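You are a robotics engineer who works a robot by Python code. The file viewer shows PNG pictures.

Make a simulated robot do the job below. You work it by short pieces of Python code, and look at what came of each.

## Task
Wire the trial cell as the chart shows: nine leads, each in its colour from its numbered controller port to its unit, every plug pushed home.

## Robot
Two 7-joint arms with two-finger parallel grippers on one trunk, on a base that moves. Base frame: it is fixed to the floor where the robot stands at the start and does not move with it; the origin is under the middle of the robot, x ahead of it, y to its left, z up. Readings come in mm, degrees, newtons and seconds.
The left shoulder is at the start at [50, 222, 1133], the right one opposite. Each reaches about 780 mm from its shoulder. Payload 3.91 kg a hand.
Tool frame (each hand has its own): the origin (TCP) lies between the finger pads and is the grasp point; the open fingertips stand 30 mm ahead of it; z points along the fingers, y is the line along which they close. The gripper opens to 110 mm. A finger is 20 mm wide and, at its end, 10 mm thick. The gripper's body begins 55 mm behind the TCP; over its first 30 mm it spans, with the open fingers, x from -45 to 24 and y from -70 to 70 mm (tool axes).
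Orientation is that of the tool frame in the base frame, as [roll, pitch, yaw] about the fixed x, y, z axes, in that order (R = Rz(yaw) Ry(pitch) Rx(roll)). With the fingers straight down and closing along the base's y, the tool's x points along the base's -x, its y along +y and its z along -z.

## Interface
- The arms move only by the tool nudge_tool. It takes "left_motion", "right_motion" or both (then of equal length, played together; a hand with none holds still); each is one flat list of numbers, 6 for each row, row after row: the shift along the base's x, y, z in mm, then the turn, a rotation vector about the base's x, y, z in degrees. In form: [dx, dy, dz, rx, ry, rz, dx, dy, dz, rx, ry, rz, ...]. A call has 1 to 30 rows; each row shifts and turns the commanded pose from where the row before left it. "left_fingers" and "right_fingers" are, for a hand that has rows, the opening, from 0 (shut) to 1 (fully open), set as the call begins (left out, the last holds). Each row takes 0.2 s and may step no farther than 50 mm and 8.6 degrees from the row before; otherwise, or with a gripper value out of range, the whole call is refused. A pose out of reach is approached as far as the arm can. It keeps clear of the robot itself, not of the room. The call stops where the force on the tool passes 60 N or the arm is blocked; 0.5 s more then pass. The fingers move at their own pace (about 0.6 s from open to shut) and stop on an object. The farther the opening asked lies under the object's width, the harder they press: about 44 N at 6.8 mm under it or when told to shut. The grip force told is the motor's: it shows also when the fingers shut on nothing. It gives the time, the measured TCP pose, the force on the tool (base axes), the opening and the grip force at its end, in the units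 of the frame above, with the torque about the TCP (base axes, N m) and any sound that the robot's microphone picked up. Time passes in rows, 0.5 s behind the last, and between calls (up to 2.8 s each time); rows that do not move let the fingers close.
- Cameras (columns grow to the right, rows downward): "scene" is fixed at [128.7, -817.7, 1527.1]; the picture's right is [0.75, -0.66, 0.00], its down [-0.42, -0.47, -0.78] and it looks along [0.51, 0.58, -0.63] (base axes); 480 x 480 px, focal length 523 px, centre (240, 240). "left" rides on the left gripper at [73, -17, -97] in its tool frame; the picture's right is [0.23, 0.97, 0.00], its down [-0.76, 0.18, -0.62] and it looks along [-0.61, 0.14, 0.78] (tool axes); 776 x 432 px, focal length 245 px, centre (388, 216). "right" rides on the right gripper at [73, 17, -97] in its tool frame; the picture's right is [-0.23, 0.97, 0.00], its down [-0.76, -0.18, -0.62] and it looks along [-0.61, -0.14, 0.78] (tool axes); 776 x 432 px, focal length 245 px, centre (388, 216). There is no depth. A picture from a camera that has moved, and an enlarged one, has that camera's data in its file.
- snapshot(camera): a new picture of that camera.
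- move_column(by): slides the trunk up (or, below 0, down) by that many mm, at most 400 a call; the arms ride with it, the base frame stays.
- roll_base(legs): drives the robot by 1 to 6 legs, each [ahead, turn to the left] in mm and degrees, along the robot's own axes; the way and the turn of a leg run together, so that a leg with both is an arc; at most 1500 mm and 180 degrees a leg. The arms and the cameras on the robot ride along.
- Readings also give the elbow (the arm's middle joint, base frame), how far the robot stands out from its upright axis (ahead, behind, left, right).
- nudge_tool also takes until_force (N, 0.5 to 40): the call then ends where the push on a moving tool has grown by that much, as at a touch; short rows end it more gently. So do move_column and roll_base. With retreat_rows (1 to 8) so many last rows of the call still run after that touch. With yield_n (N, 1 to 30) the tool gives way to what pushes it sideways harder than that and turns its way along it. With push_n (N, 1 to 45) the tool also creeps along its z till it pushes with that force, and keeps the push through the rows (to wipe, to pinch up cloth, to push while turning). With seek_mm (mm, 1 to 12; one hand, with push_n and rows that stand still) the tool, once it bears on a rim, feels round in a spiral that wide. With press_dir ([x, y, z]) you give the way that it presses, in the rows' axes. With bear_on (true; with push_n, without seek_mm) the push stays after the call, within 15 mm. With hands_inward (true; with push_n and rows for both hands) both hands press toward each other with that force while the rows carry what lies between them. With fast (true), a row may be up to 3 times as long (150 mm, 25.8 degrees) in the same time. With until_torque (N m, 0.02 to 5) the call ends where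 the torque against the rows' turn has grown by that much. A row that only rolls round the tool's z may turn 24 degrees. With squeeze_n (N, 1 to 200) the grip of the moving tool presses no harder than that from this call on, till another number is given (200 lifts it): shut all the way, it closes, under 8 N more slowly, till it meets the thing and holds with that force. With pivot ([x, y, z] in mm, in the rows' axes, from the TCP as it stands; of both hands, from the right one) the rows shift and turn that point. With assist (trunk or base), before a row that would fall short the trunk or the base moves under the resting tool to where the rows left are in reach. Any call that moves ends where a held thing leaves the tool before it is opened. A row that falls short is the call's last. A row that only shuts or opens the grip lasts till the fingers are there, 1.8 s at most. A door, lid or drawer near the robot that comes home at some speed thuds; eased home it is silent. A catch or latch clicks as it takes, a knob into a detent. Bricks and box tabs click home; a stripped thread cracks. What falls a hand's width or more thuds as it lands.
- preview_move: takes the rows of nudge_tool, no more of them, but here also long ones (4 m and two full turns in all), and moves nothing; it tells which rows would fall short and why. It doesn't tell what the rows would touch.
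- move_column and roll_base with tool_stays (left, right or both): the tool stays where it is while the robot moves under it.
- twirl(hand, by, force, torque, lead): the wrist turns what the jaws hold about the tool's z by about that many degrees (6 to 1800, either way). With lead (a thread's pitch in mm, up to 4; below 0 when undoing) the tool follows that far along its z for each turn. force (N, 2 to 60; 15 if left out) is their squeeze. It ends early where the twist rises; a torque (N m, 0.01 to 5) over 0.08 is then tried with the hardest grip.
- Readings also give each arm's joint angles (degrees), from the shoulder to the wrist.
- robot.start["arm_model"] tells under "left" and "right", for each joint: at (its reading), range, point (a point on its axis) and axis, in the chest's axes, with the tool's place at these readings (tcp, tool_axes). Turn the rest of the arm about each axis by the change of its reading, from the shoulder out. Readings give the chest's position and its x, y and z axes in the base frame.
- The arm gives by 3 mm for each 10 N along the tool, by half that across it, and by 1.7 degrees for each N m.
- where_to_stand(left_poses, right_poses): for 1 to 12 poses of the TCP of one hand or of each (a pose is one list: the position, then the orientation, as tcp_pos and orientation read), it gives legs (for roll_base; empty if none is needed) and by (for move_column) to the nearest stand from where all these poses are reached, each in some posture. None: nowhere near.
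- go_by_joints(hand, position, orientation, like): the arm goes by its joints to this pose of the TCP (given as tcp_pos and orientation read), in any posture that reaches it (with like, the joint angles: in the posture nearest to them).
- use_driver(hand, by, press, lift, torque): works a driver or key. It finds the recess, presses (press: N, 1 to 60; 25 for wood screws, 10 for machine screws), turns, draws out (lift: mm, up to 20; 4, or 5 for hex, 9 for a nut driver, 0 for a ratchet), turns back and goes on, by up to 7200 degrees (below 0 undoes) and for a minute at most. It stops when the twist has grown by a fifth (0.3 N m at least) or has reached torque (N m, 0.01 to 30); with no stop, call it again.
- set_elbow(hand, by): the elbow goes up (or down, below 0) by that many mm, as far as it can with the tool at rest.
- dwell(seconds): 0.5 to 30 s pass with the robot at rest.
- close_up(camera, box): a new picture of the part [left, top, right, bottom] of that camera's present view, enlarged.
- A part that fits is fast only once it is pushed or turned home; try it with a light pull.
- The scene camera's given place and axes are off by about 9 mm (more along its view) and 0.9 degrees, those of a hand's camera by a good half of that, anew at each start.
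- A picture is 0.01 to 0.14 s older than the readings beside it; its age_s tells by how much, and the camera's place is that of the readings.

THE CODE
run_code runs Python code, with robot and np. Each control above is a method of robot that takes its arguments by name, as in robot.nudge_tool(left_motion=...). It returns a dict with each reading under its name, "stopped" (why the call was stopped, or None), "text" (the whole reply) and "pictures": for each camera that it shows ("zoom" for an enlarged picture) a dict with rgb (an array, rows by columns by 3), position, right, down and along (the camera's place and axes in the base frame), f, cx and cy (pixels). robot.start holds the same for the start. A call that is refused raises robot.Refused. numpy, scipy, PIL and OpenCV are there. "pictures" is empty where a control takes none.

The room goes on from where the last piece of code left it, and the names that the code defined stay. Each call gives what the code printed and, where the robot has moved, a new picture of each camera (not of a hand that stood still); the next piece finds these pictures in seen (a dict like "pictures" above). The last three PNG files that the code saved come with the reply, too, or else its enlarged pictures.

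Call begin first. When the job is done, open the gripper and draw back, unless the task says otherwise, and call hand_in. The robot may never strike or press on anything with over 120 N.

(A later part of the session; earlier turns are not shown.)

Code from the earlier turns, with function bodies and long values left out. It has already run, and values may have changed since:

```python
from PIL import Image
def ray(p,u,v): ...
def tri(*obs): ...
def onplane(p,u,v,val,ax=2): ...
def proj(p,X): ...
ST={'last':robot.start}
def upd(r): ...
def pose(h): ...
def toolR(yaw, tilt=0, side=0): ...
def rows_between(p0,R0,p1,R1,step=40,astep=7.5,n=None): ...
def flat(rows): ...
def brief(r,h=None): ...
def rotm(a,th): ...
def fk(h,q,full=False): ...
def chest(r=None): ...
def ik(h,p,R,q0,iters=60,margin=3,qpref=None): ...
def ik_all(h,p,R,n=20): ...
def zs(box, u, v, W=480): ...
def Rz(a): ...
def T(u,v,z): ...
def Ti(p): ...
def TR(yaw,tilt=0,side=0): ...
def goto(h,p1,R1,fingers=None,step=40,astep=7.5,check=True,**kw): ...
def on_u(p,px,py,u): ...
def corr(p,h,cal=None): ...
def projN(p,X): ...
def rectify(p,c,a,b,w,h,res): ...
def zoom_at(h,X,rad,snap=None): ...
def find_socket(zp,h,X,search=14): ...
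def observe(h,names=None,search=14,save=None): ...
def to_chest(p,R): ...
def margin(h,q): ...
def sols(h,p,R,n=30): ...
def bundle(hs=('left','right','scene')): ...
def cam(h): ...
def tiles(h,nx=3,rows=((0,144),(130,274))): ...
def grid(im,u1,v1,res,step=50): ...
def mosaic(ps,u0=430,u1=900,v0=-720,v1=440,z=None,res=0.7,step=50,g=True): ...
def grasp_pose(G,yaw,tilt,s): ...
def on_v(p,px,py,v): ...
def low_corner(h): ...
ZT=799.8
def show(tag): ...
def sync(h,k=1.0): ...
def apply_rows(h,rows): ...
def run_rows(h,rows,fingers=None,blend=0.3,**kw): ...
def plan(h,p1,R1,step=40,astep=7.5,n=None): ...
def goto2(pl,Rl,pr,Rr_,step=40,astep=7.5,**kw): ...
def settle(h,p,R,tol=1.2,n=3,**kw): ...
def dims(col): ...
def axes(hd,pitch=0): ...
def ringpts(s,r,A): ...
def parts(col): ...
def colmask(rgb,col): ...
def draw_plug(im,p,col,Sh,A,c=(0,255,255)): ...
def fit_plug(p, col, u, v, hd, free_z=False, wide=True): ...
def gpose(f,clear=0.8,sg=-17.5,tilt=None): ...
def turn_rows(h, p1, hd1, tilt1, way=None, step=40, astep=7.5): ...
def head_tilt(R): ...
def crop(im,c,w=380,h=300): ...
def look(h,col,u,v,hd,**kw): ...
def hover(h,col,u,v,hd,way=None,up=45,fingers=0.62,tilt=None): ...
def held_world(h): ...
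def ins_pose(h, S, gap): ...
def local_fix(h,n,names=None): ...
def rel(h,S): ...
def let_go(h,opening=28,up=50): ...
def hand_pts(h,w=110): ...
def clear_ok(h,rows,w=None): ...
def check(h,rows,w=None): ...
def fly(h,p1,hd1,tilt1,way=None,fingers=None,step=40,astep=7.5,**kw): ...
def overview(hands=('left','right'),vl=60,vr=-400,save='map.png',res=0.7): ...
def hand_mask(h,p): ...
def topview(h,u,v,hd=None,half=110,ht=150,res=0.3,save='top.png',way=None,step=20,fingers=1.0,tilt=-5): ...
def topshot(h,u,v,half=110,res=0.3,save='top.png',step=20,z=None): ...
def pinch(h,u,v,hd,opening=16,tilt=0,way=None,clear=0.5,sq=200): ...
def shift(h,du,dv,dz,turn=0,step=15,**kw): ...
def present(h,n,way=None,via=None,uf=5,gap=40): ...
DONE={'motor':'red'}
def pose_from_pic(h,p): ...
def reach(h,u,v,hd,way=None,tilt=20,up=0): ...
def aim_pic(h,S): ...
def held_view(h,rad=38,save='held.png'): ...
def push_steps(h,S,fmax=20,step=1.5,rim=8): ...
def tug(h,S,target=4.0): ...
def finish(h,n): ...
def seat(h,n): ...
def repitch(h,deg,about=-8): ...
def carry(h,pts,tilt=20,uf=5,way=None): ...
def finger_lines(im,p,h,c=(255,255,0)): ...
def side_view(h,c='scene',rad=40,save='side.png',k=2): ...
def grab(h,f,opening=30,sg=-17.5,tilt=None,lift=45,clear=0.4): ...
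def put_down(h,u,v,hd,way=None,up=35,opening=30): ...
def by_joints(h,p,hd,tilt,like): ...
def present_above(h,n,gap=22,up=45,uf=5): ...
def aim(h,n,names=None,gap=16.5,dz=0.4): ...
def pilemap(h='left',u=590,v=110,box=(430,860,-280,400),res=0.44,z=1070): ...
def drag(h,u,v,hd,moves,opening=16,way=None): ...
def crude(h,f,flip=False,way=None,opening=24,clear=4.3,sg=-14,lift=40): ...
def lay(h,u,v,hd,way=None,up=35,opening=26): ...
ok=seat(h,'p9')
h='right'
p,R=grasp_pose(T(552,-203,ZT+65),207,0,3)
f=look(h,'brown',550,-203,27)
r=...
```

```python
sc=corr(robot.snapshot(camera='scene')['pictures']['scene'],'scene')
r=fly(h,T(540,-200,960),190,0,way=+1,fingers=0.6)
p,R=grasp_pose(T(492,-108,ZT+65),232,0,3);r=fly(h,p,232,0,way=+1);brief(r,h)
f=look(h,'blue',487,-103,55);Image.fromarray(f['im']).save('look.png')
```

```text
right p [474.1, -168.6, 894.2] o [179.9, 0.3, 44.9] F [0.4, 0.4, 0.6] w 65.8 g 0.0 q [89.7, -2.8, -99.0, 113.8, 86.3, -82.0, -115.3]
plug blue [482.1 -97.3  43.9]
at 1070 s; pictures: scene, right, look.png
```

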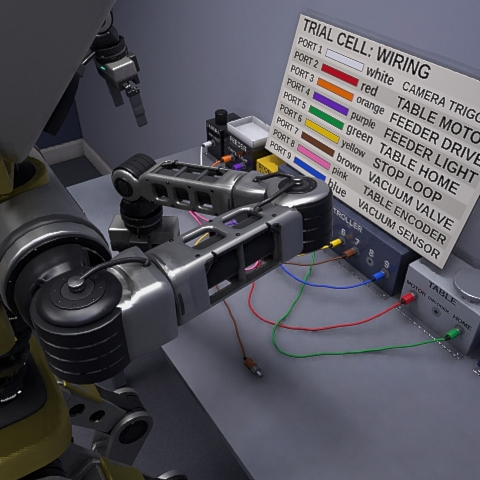

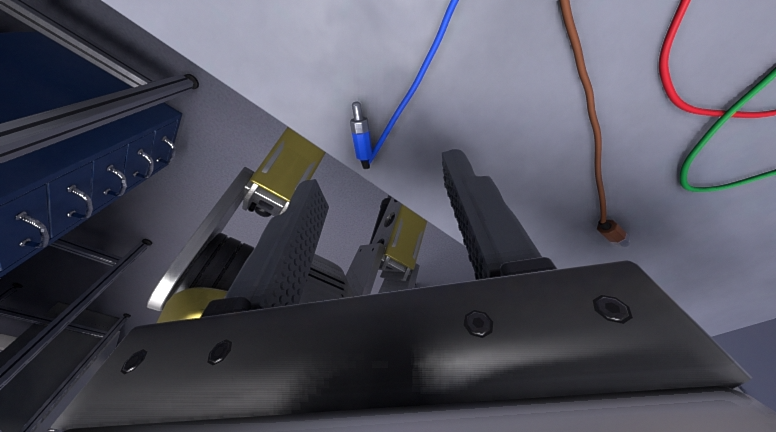

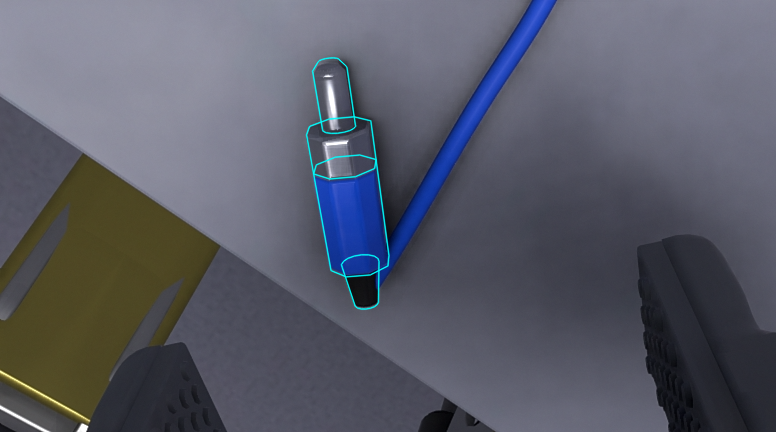

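```python
r=crude(h,f,flip=True,opening=20,sg=-10,lift=55)
if r and 9<r[h+'_gripper_width']<13.5:
    lay(h,520,-255,-92,way=-1,up=50)
    r=shift(h,0,0,50)
    r=fly('right',T(560,-540,1020),0,10,way=-1)
    ps=pilemap('left',v=-20,box=(440,860,-400,260))
```

```text
STOP stopped in row 7 (right hand): the force on the tool changed by as much as was asked; the commanded pose now lies on the row's line, as far along as the tool got
corner above table 4.5
width 11.0 grip 25.6
lifted: width 11.0 F [0.1, 0.0, -0.6]
F [ 0.9 -0.1 -0.2] w 11.0
STOP stopped in row 6 (right hand): the force on the tool changed by as much as was asked; the commanded pose now lies on the row's line, as far along as the tool got
set down: corner 4.0
at 1097 s; pictures: scene, right, left, map.png
```

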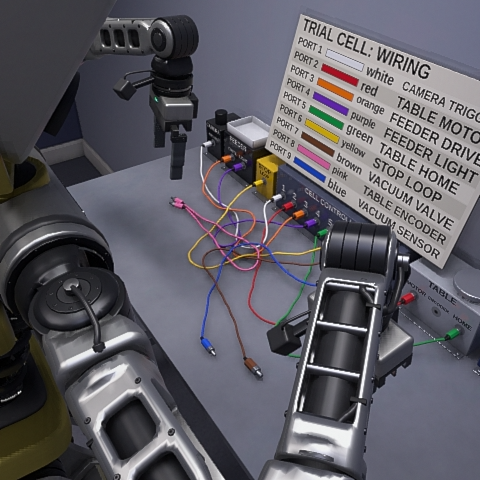

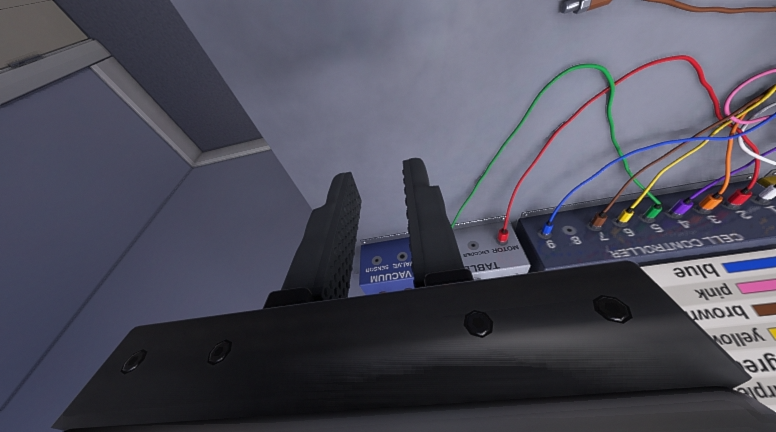

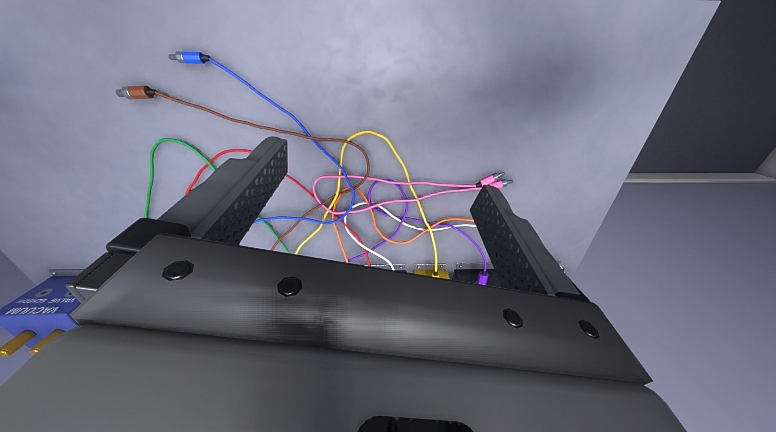

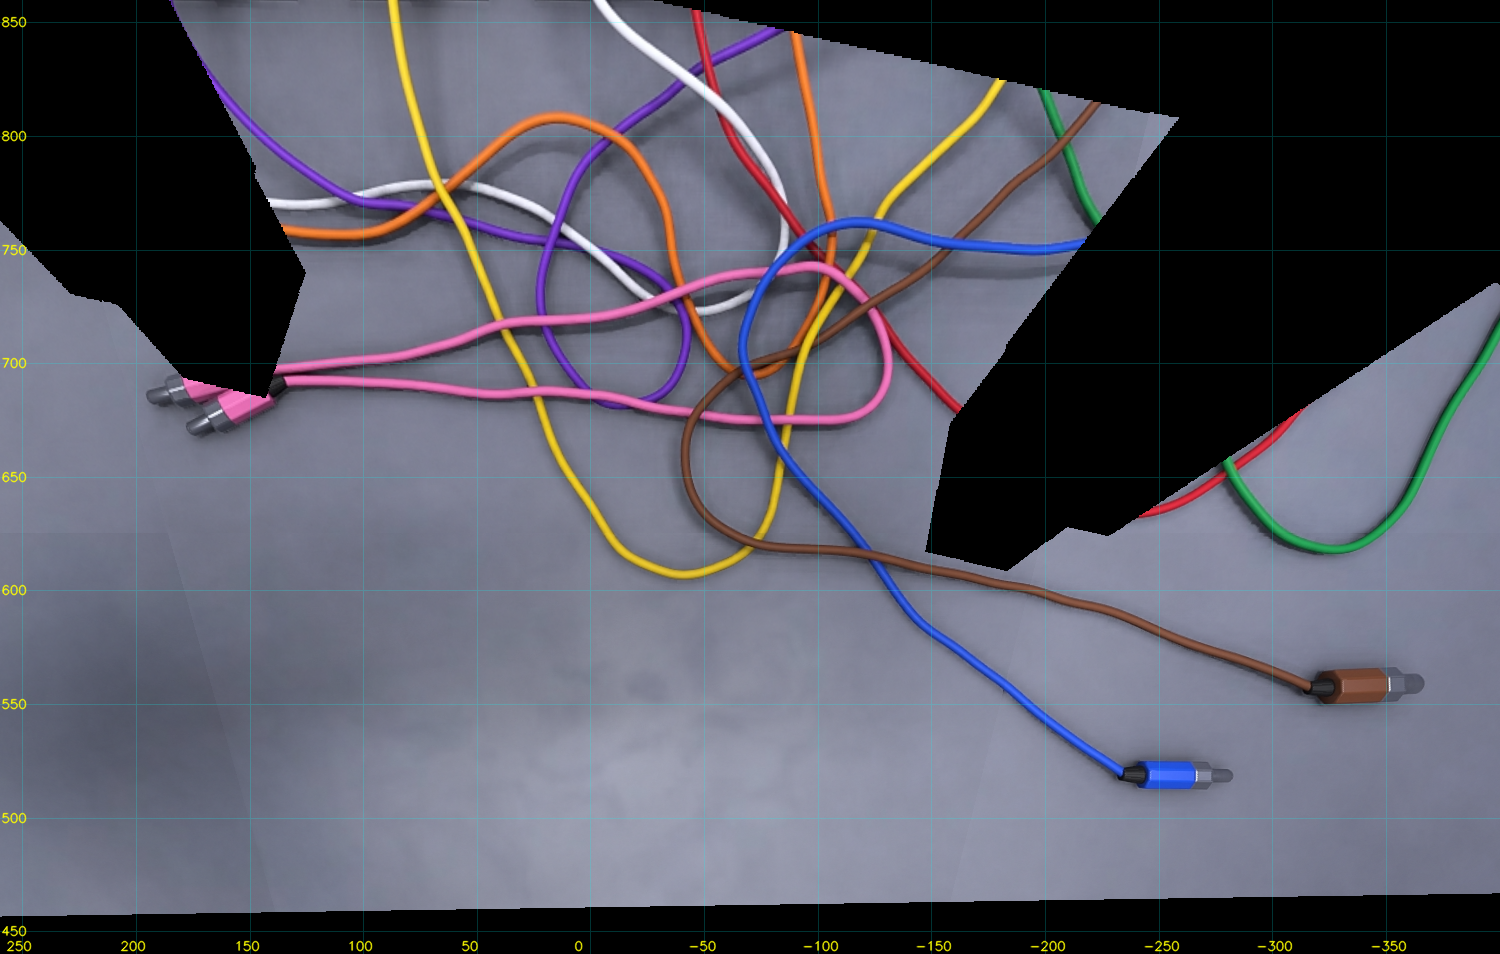

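```python
h='left'
zp,sn=topview('left',695,90,half=85,ht=120,res=0.24,step=10)
```

```text
at 1099 s; pictures: scene, left, top.png
```

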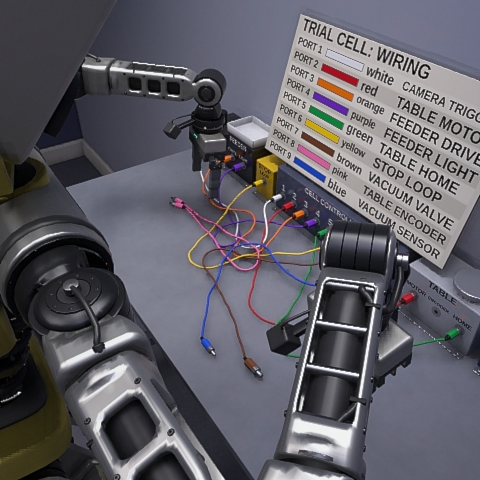

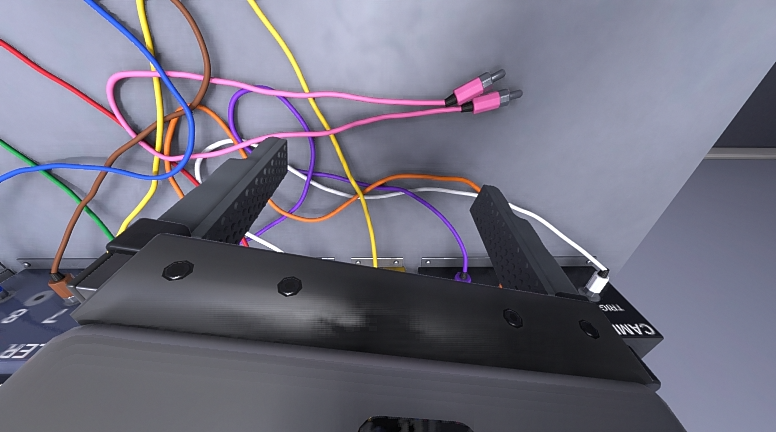

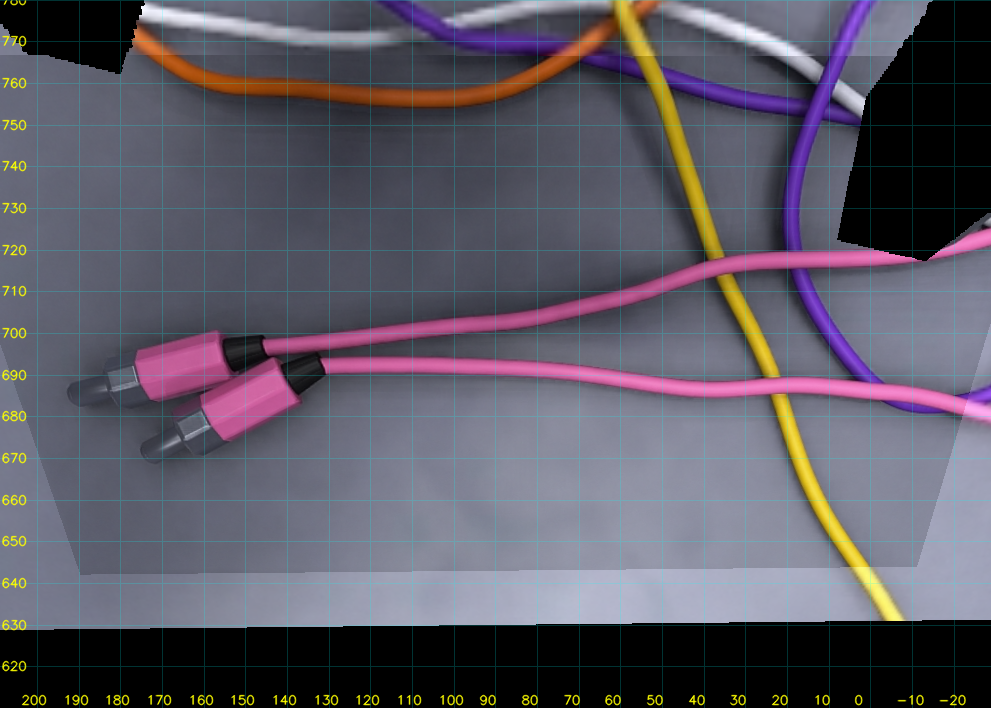

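```python
import inspect
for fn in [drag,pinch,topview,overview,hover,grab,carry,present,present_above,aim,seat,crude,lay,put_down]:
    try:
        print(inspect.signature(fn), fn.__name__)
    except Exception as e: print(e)
print(DONE)
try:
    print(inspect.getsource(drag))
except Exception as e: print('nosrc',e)
r=robot.snapshot(camera='scene')
from PIL import Image
Image.fromarray(r['pictures']['scene']['rgb']).resize((960,960)).save('sc.png')
```

```text
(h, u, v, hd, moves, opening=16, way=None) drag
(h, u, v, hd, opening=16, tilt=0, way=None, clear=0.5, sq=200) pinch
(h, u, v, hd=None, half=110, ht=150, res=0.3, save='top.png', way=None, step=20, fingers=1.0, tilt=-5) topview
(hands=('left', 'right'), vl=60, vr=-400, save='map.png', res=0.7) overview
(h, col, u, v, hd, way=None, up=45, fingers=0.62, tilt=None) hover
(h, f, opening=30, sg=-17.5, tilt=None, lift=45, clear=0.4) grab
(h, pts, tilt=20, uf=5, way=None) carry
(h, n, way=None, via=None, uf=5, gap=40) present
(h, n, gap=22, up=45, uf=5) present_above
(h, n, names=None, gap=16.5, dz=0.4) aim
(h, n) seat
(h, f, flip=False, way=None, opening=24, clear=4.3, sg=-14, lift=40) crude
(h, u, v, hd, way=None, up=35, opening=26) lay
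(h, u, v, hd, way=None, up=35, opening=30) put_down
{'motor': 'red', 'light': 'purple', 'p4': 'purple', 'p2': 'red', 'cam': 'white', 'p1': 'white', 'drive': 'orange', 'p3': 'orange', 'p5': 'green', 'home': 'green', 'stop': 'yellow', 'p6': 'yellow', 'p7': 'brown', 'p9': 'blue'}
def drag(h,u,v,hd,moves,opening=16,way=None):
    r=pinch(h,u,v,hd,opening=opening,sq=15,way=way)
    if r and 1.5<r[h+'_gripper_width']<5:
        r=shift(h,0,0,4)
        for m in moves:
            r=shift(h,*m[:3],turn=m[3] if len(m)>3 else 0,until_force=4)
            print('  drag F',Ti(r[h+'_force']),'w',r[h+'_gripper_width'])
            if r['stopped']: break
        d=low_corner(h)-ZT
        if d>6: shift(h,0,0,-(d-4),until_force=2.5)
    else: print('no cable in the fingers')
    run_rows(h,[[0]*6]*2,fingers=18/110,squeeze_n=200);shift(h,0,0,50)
at 1099 s; pictures: sc.png
```

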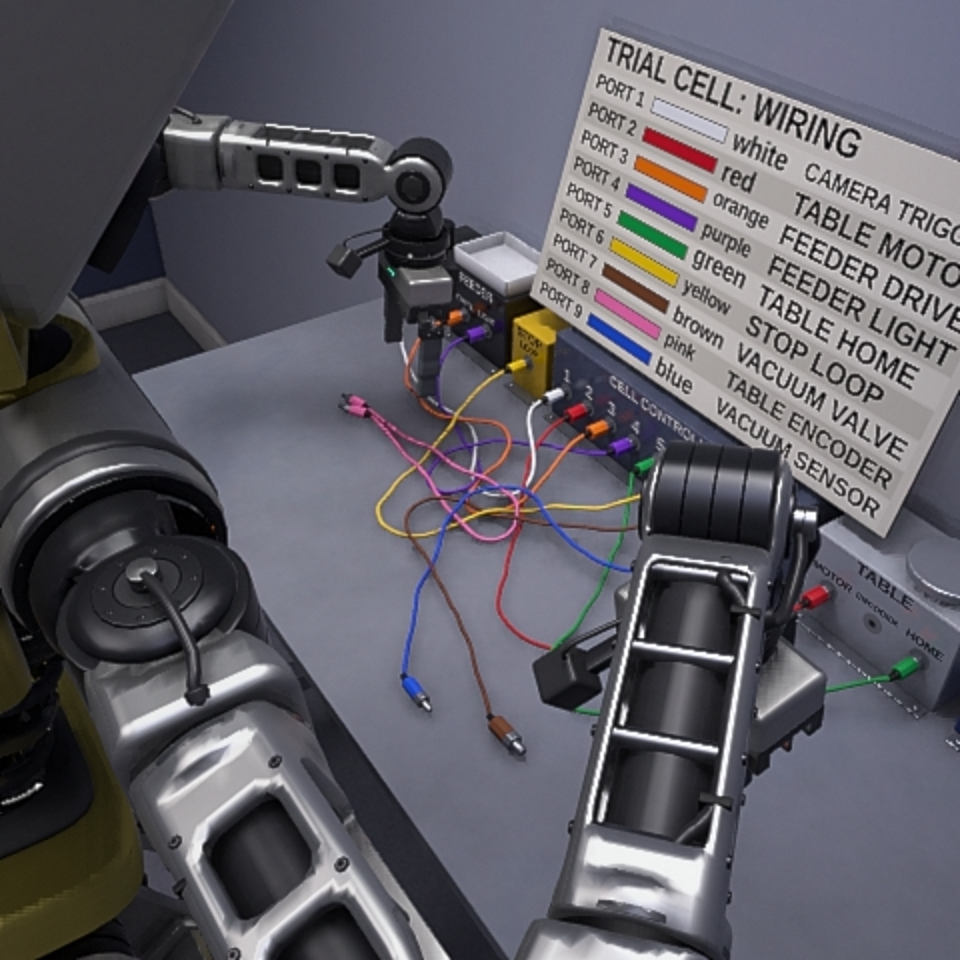

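```python
topview('left',695,90)
```

```text
at 1099 s; pictures: scene, left, top.png
```

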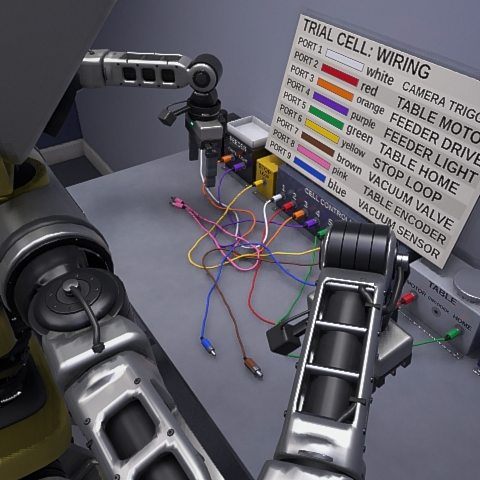

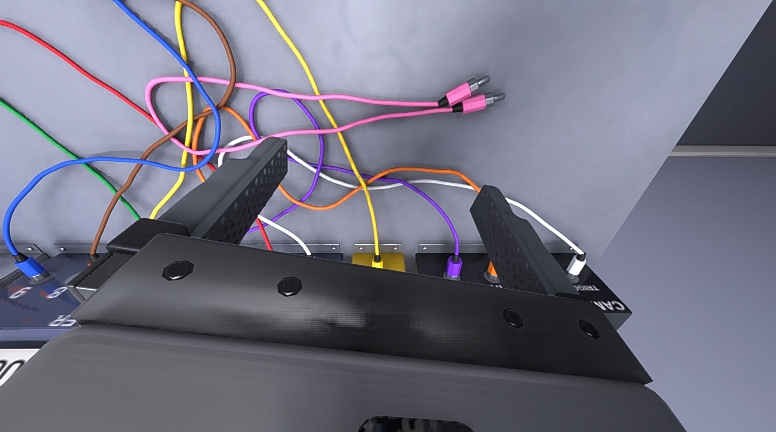

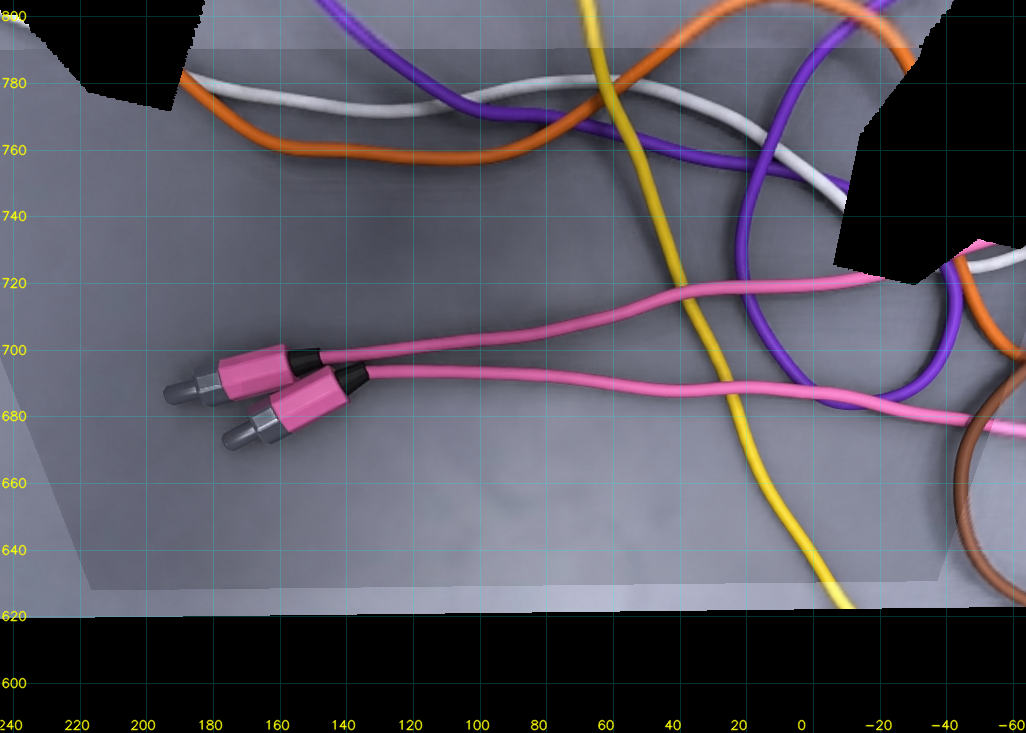

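```python
ps=pilemap('left',u=590,v=-20,box=(470,880,-380,230),res=0.42)
```

```text
at 1101 s; pictures: scene, left, map.png
```

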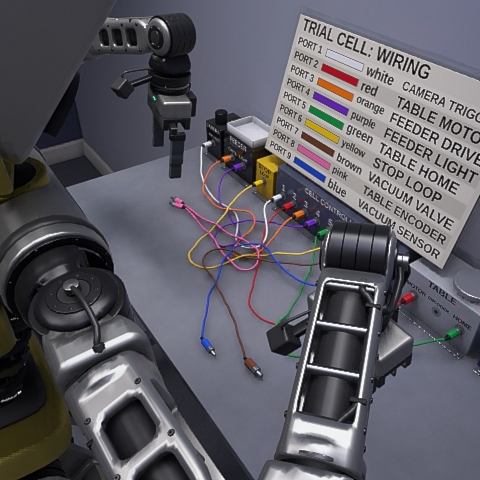

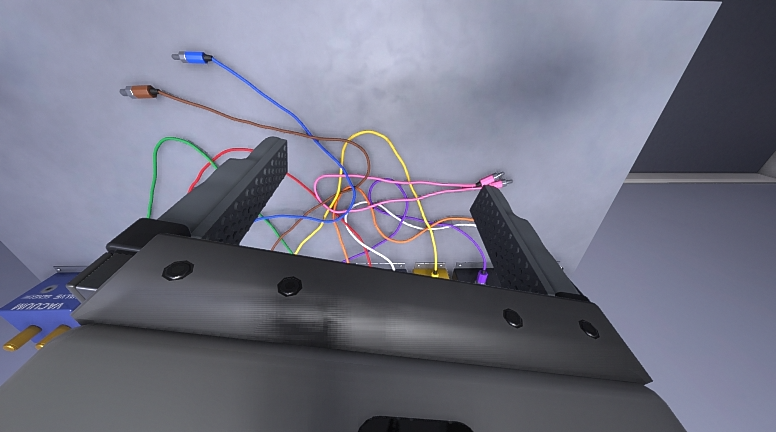

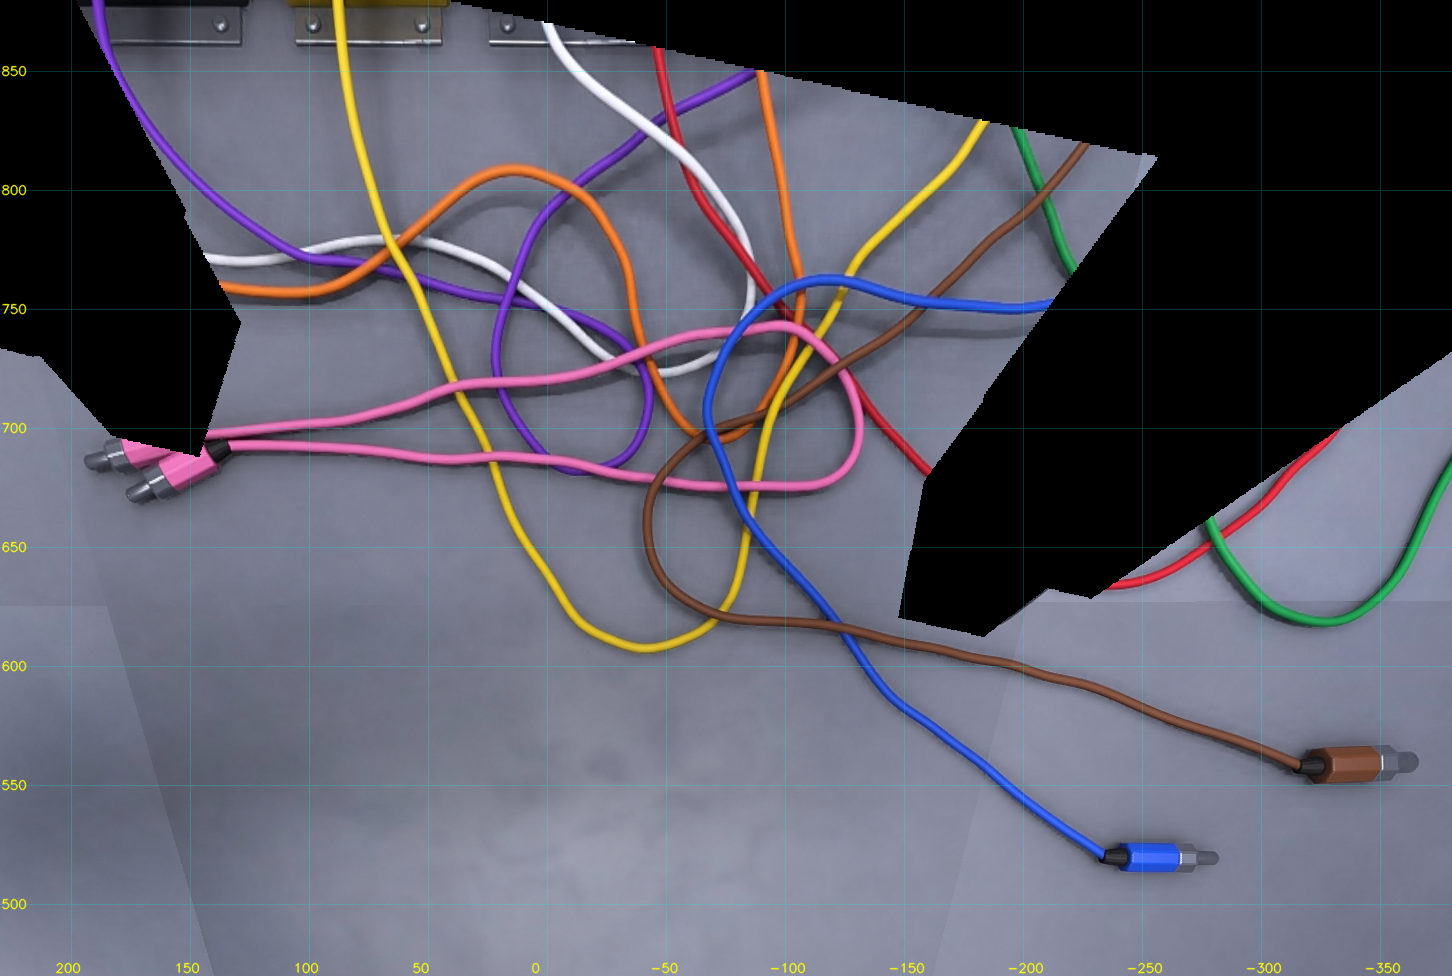

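```python
drag('left',688.5,60,-90,[(-40,-8,0,10),(-45,-20,0,10)],opening=13)
topview('left',650,90)
```

```text
corner above table 0.5 err [ 1.2 -0.4  0.1]
width 3.3 grip 17.2 F [0.8, -0.6, 0.6]
  drag F [-0.4 -0.6  0.4] w 3.3
  drag F [0.1 0.  0.2] w 3.3
at 1117 s; pictures: scene, left, top.png
```

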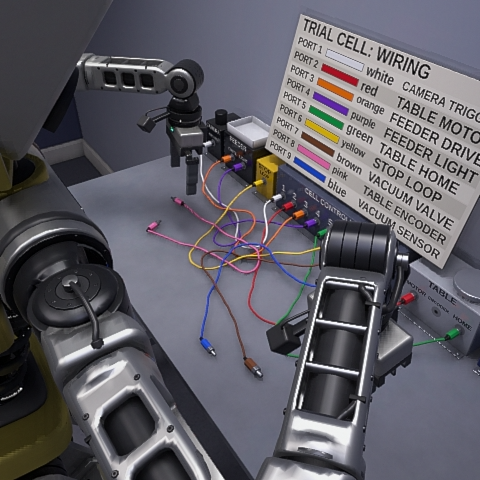

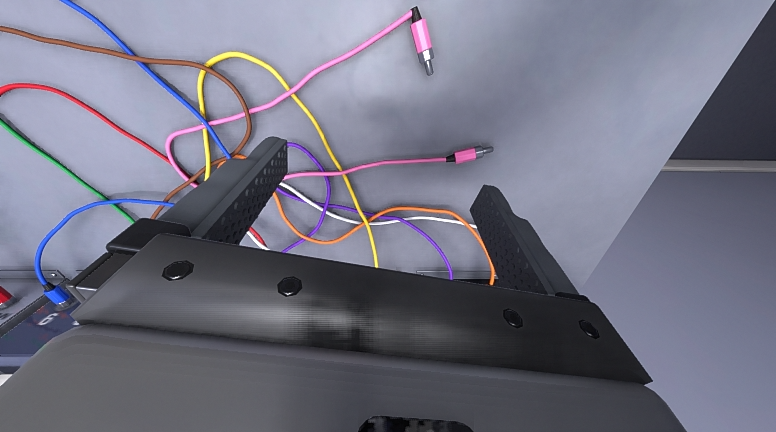

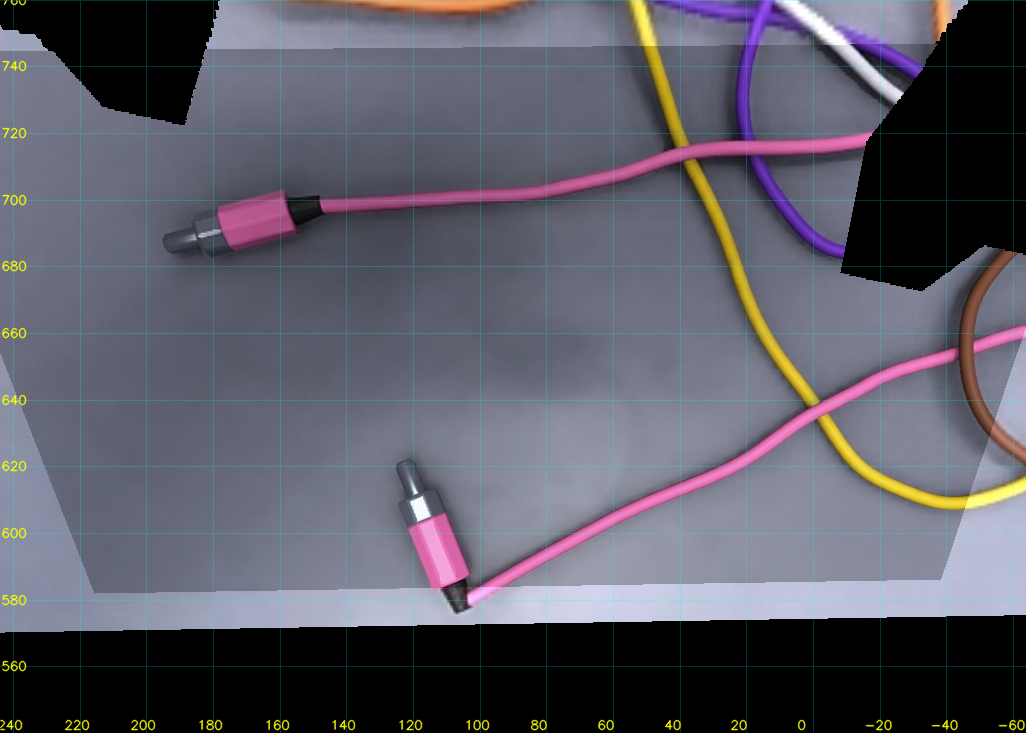

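```python
drag('left',700.5,112,-90,[(-25,-3,0,8),(-25,-8,0,8)],opening=14)
topview('left',650,90)
```

```text
corner above table -0.6 err [ 0.1 -0.2 -1.1]
width 3.5 grip 14.7 F [-0.2, 0.0, -0.8]
  drag F [-0.3 -0.   0.5] w 3.5
  drag F [-0.6 -0.7 -0.8] w 3.5
at 1132 s; pictures: scene, top.png
```

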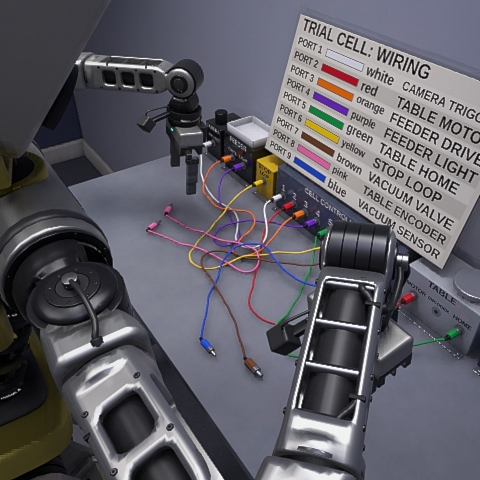

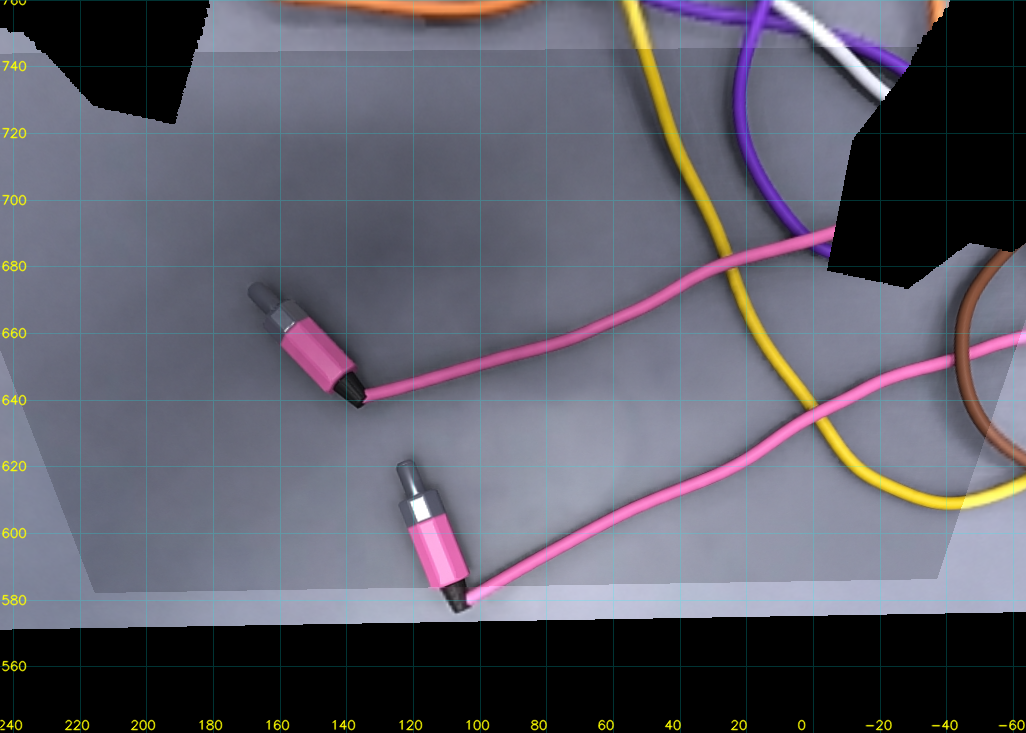

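```python
fly('left',T(590,40,1070),-13,-8,fingers=1)
reach('right',559,-331,-88,way=-1)
reach('right',519,-255,-90,way=-1,tilt=17.5)
print(ST['last']['right_joint angles'])
print(robot.start['arm_model']['right'])
```

```text
right (559, -331, -88) right hand would fall short: row 8 (row 8: joint 6, 7 at its end (1 is at the shoulder); short by 8.0 mm and 3.0 degrees; another posture of the arm reaches the last pose; with assist the robot looks for a place from which the rows are in reach) clear -241.4
    [ 114.4    6.6 -142.2  122.7  -87.1   56.2    9.5] [ 582.3 -427.1 1242.5] 5
    [  63.1   31.9  -89.2  122.7 -117.1  110.9   -1.8] [ 539.9 -545.1 1015. ] 4
right (519, -255, -90) right hand would fall short: row 2, 3, 4, 5, 6, 7, 8 (row 2: joint 4 at its end (1 is at the shoulder); short by 6.0 mm and 1.0 degrees; another posture of the arm reaches the last pose; with assist the robot looks for a place from which the rows are in reach) clear -272.5
    [  96.5    7.4 -121.   120.5  -93.2   77.    21.2] [ 601.9 -426.1 1157.3] 24
    [  83.3   13.6 -109.9  120.5 -101.    91.7   19.4] [ 596.2 -456.4 1093.1] 23
[94.4, 94.8, -76.4, 132.8, 96.0, -95.4, 38.3]
{'at': [-21.71, 130.66, 37.88, 108.16, -51.73, 86.82, -141.81], 'range': [[-66.0, 170.0], [-23.0, 147.0], [-147.0, 147.0], [2.0, 144.0], [-164.0, 164.0], [-115.0, 115.0], [-172.0, 172.0]], 'point': [[50.0, -157.8, 0.0], [50.0, -222.2, 0.0], [71.5, -290.0, 54.0], [139.8, -440.0, 183.0], [222.4, -395.1, 190.3], [376.3, -274.4, 179.5], [376.3, -274.4, 124.5]], 'axis': [[0.0, -1.0, 0.0], [-0.9291, 0.0, 0.3699], [0.241, -0.7586, 0.6053], [-0.349, 0.5142, 0.7834], [0.7854, 0.6165, -0.0548], [-0.6175, 0.7866, -0.0008], [0.001, -0.0003, -1.0]], 'slides': [False, False, False, False, False, False, False], 'tcp': [376.4, -274.4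, -10.5], 'tool_axes': [[-1.0, 0.001, -0.001], [0.001, 1.0, -0.0003], [0.001, -0.0003, -1.0]]}
at 1133 s; pictures: scene, left
```

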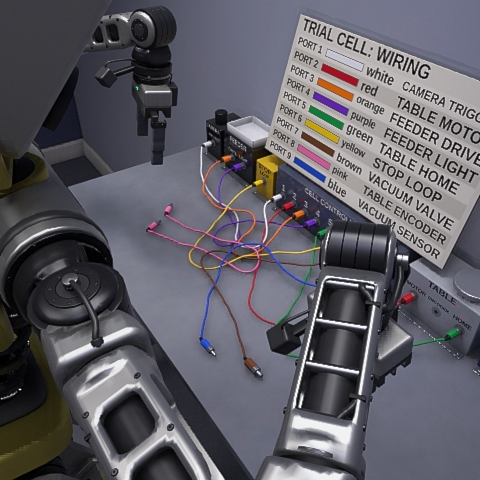

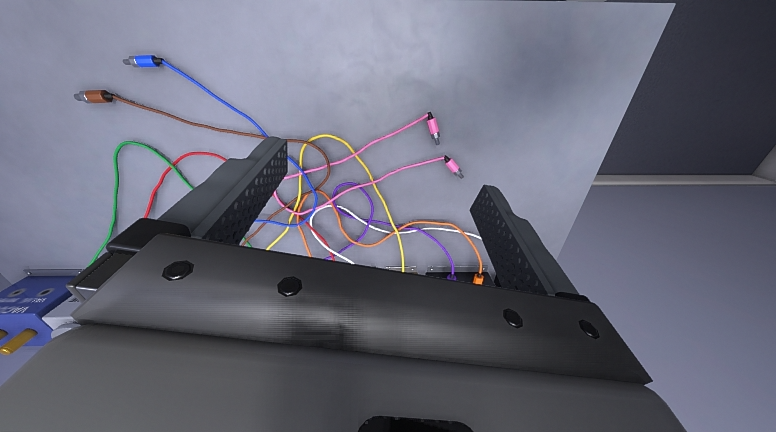

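```python
h='right'
p,R=grasp_pose(T(559,-331,ZT+7+50),92,0,3)
rows=turn_rows(h,p,92,0,1,60,12)
print(robot.preview_move(right_motion=flat(rows))['text'].split('\n')[0])
r=fly(h,p,92,0,way=1,fingers=0.55);brief(r,h)
f=look(h,'brown',559,-331,-88);Image.fromarray(f['im']).save('look.png')
```

```text
every row is in reach
  right p [515.8, -396.6, 884.8] o [179.8, -0.1, -95.1] F [0.5, 0.0, 0.9] w 61.0 g 0.0 q [79.7, 48.0, -92.7, 132.2, 78.2, -87.2, -7.6]
plug brown [ 558.  -331.1  -88.2]
at 1136 s; pictures: scene, right, look.png
```

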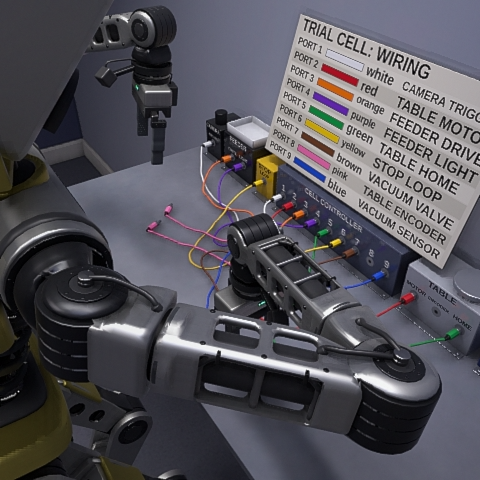

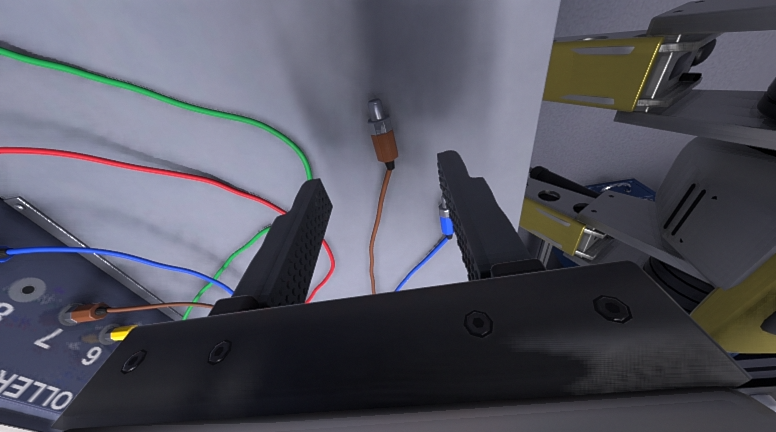

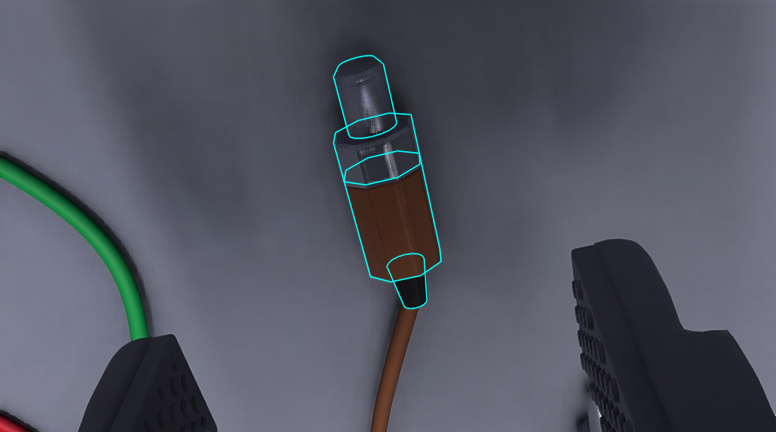

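```python
r=crude(h,f,flip=True,opening=28,lift=25)
if r and 9<r[h+'_gripper_width']<16:
    r=shift(h,10,-60,0,turn=15,until_force=4);print(Ti(r[h+'_force']),r[h+'_gripper_width'],r['stopped'])
    r=shift(h,15,-55,0,turn=15,until_force=4);print(Ti(r[h+'_force']),r[h+'_gripper_width'],r['stopped'])
zp=robot.snapshot(camera='left')['pictures']['left']
Image.fromarray(zp['rgb']).resize((1552,864),Image.BICUBIC).save('l.png')
```

```text
corner above table 5.4
width 13.7 grip 22.7
lifted: width 13.7 F [0.2, -0.6, 0.1]
[ 0.7 -0.1 -0.7] 13.7 None
[-0.9  0.5  0.1] 13.7 None
at 1148 s; pictures: scene, right, l.png
```

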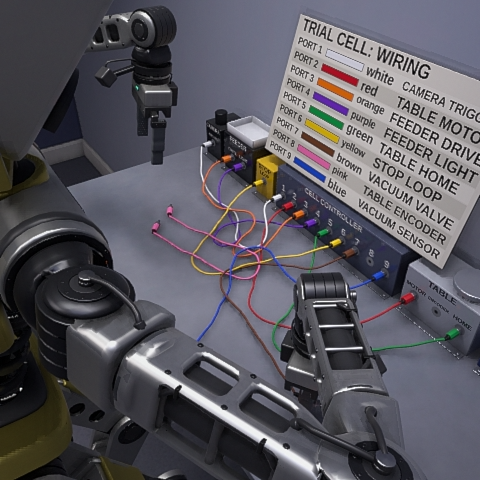

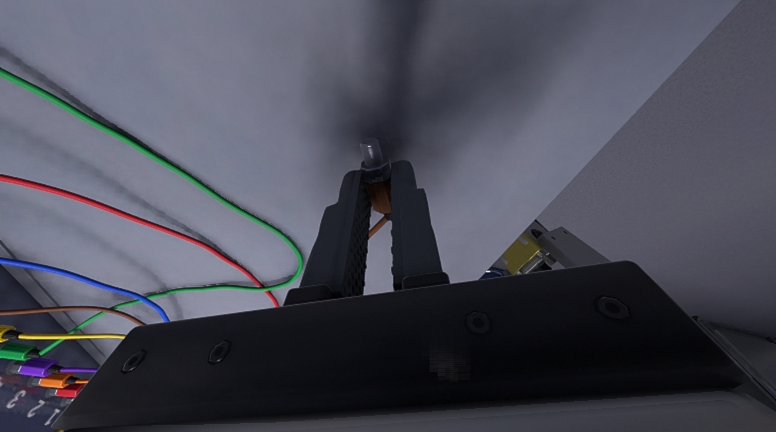

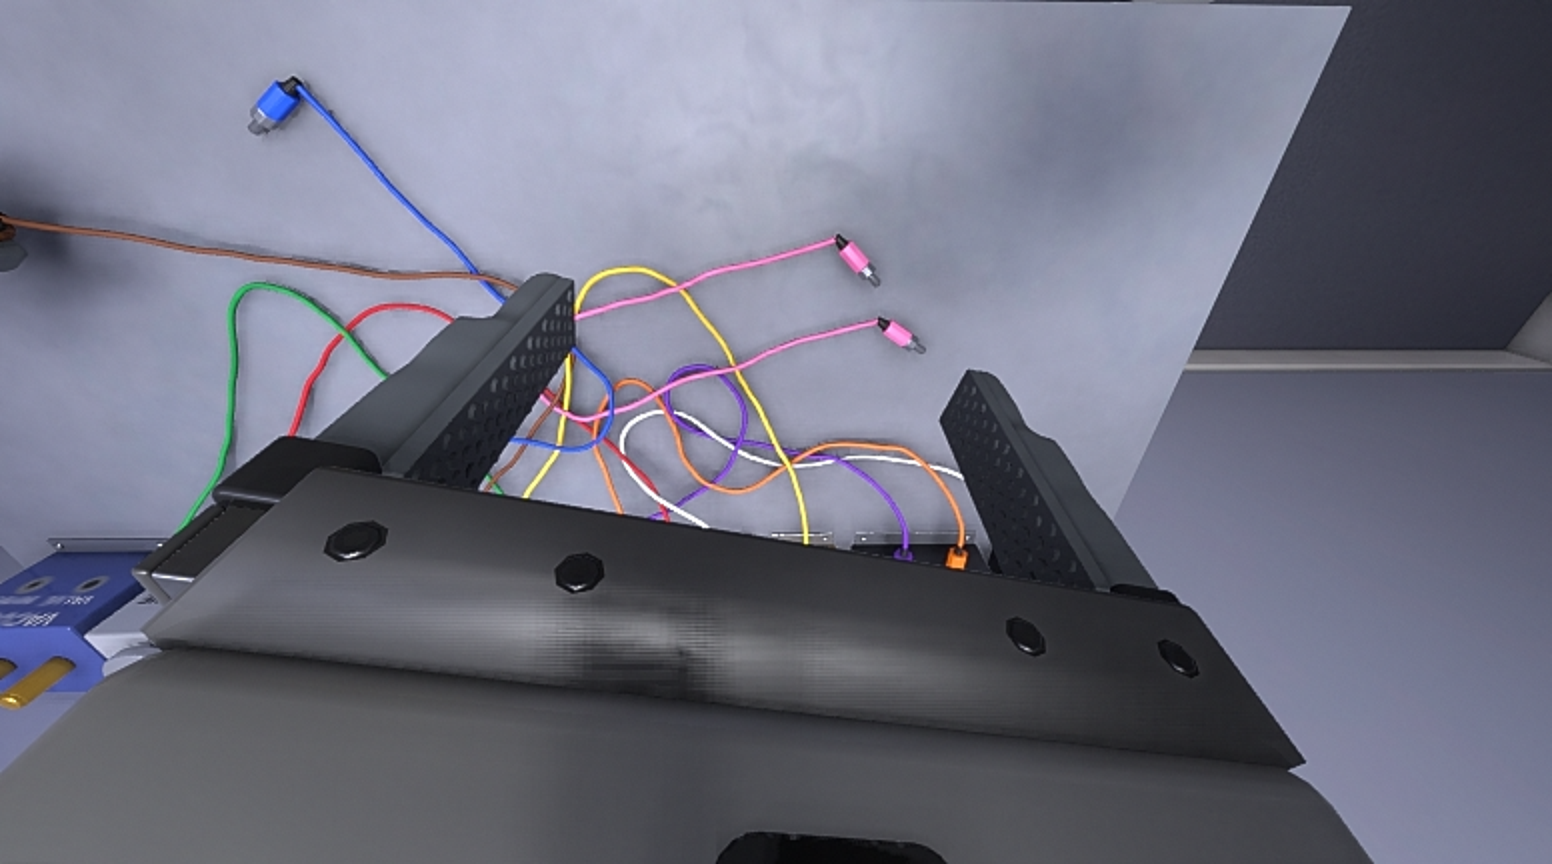

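```python
lay(h,595,-455,-50,way=1,up=22,opening=28)
shift(h,0,0,20)
f=hover(h,'brown',595,-455,-50,way=-1,fingers=0.55,up=50);brief(ST['last'],h)
fly('left',T(590,-50,1070),-13,-8,fingers=1)
ps=tiles('left');Image.fromarray(mosaic(ps,450,880,-400,200,res=0.45)).save('map.png')
```

```text
F [ 0.4  0.3 -1.3] w 13.7
STOP stopped in row 6 (right hand): the force on the tool changed by as much as was asked; the commanded pose now lies on the row's line, as far along as the tool got
set down: corner 4.9
plug brown [ 593.7 -445.8  -73.5]
  right p [530.8, -518.7, 883.3] o [179.9, 20.3, 122.5] F [-0.5, 0.1, -0.6] w 61.0 g 0.1 q [73.4, 64.8, -90.0, 136.7, 57.1, -95.9, 122.7]
at 1162 s; pictures: scene, right, left, look.png, map.png
```

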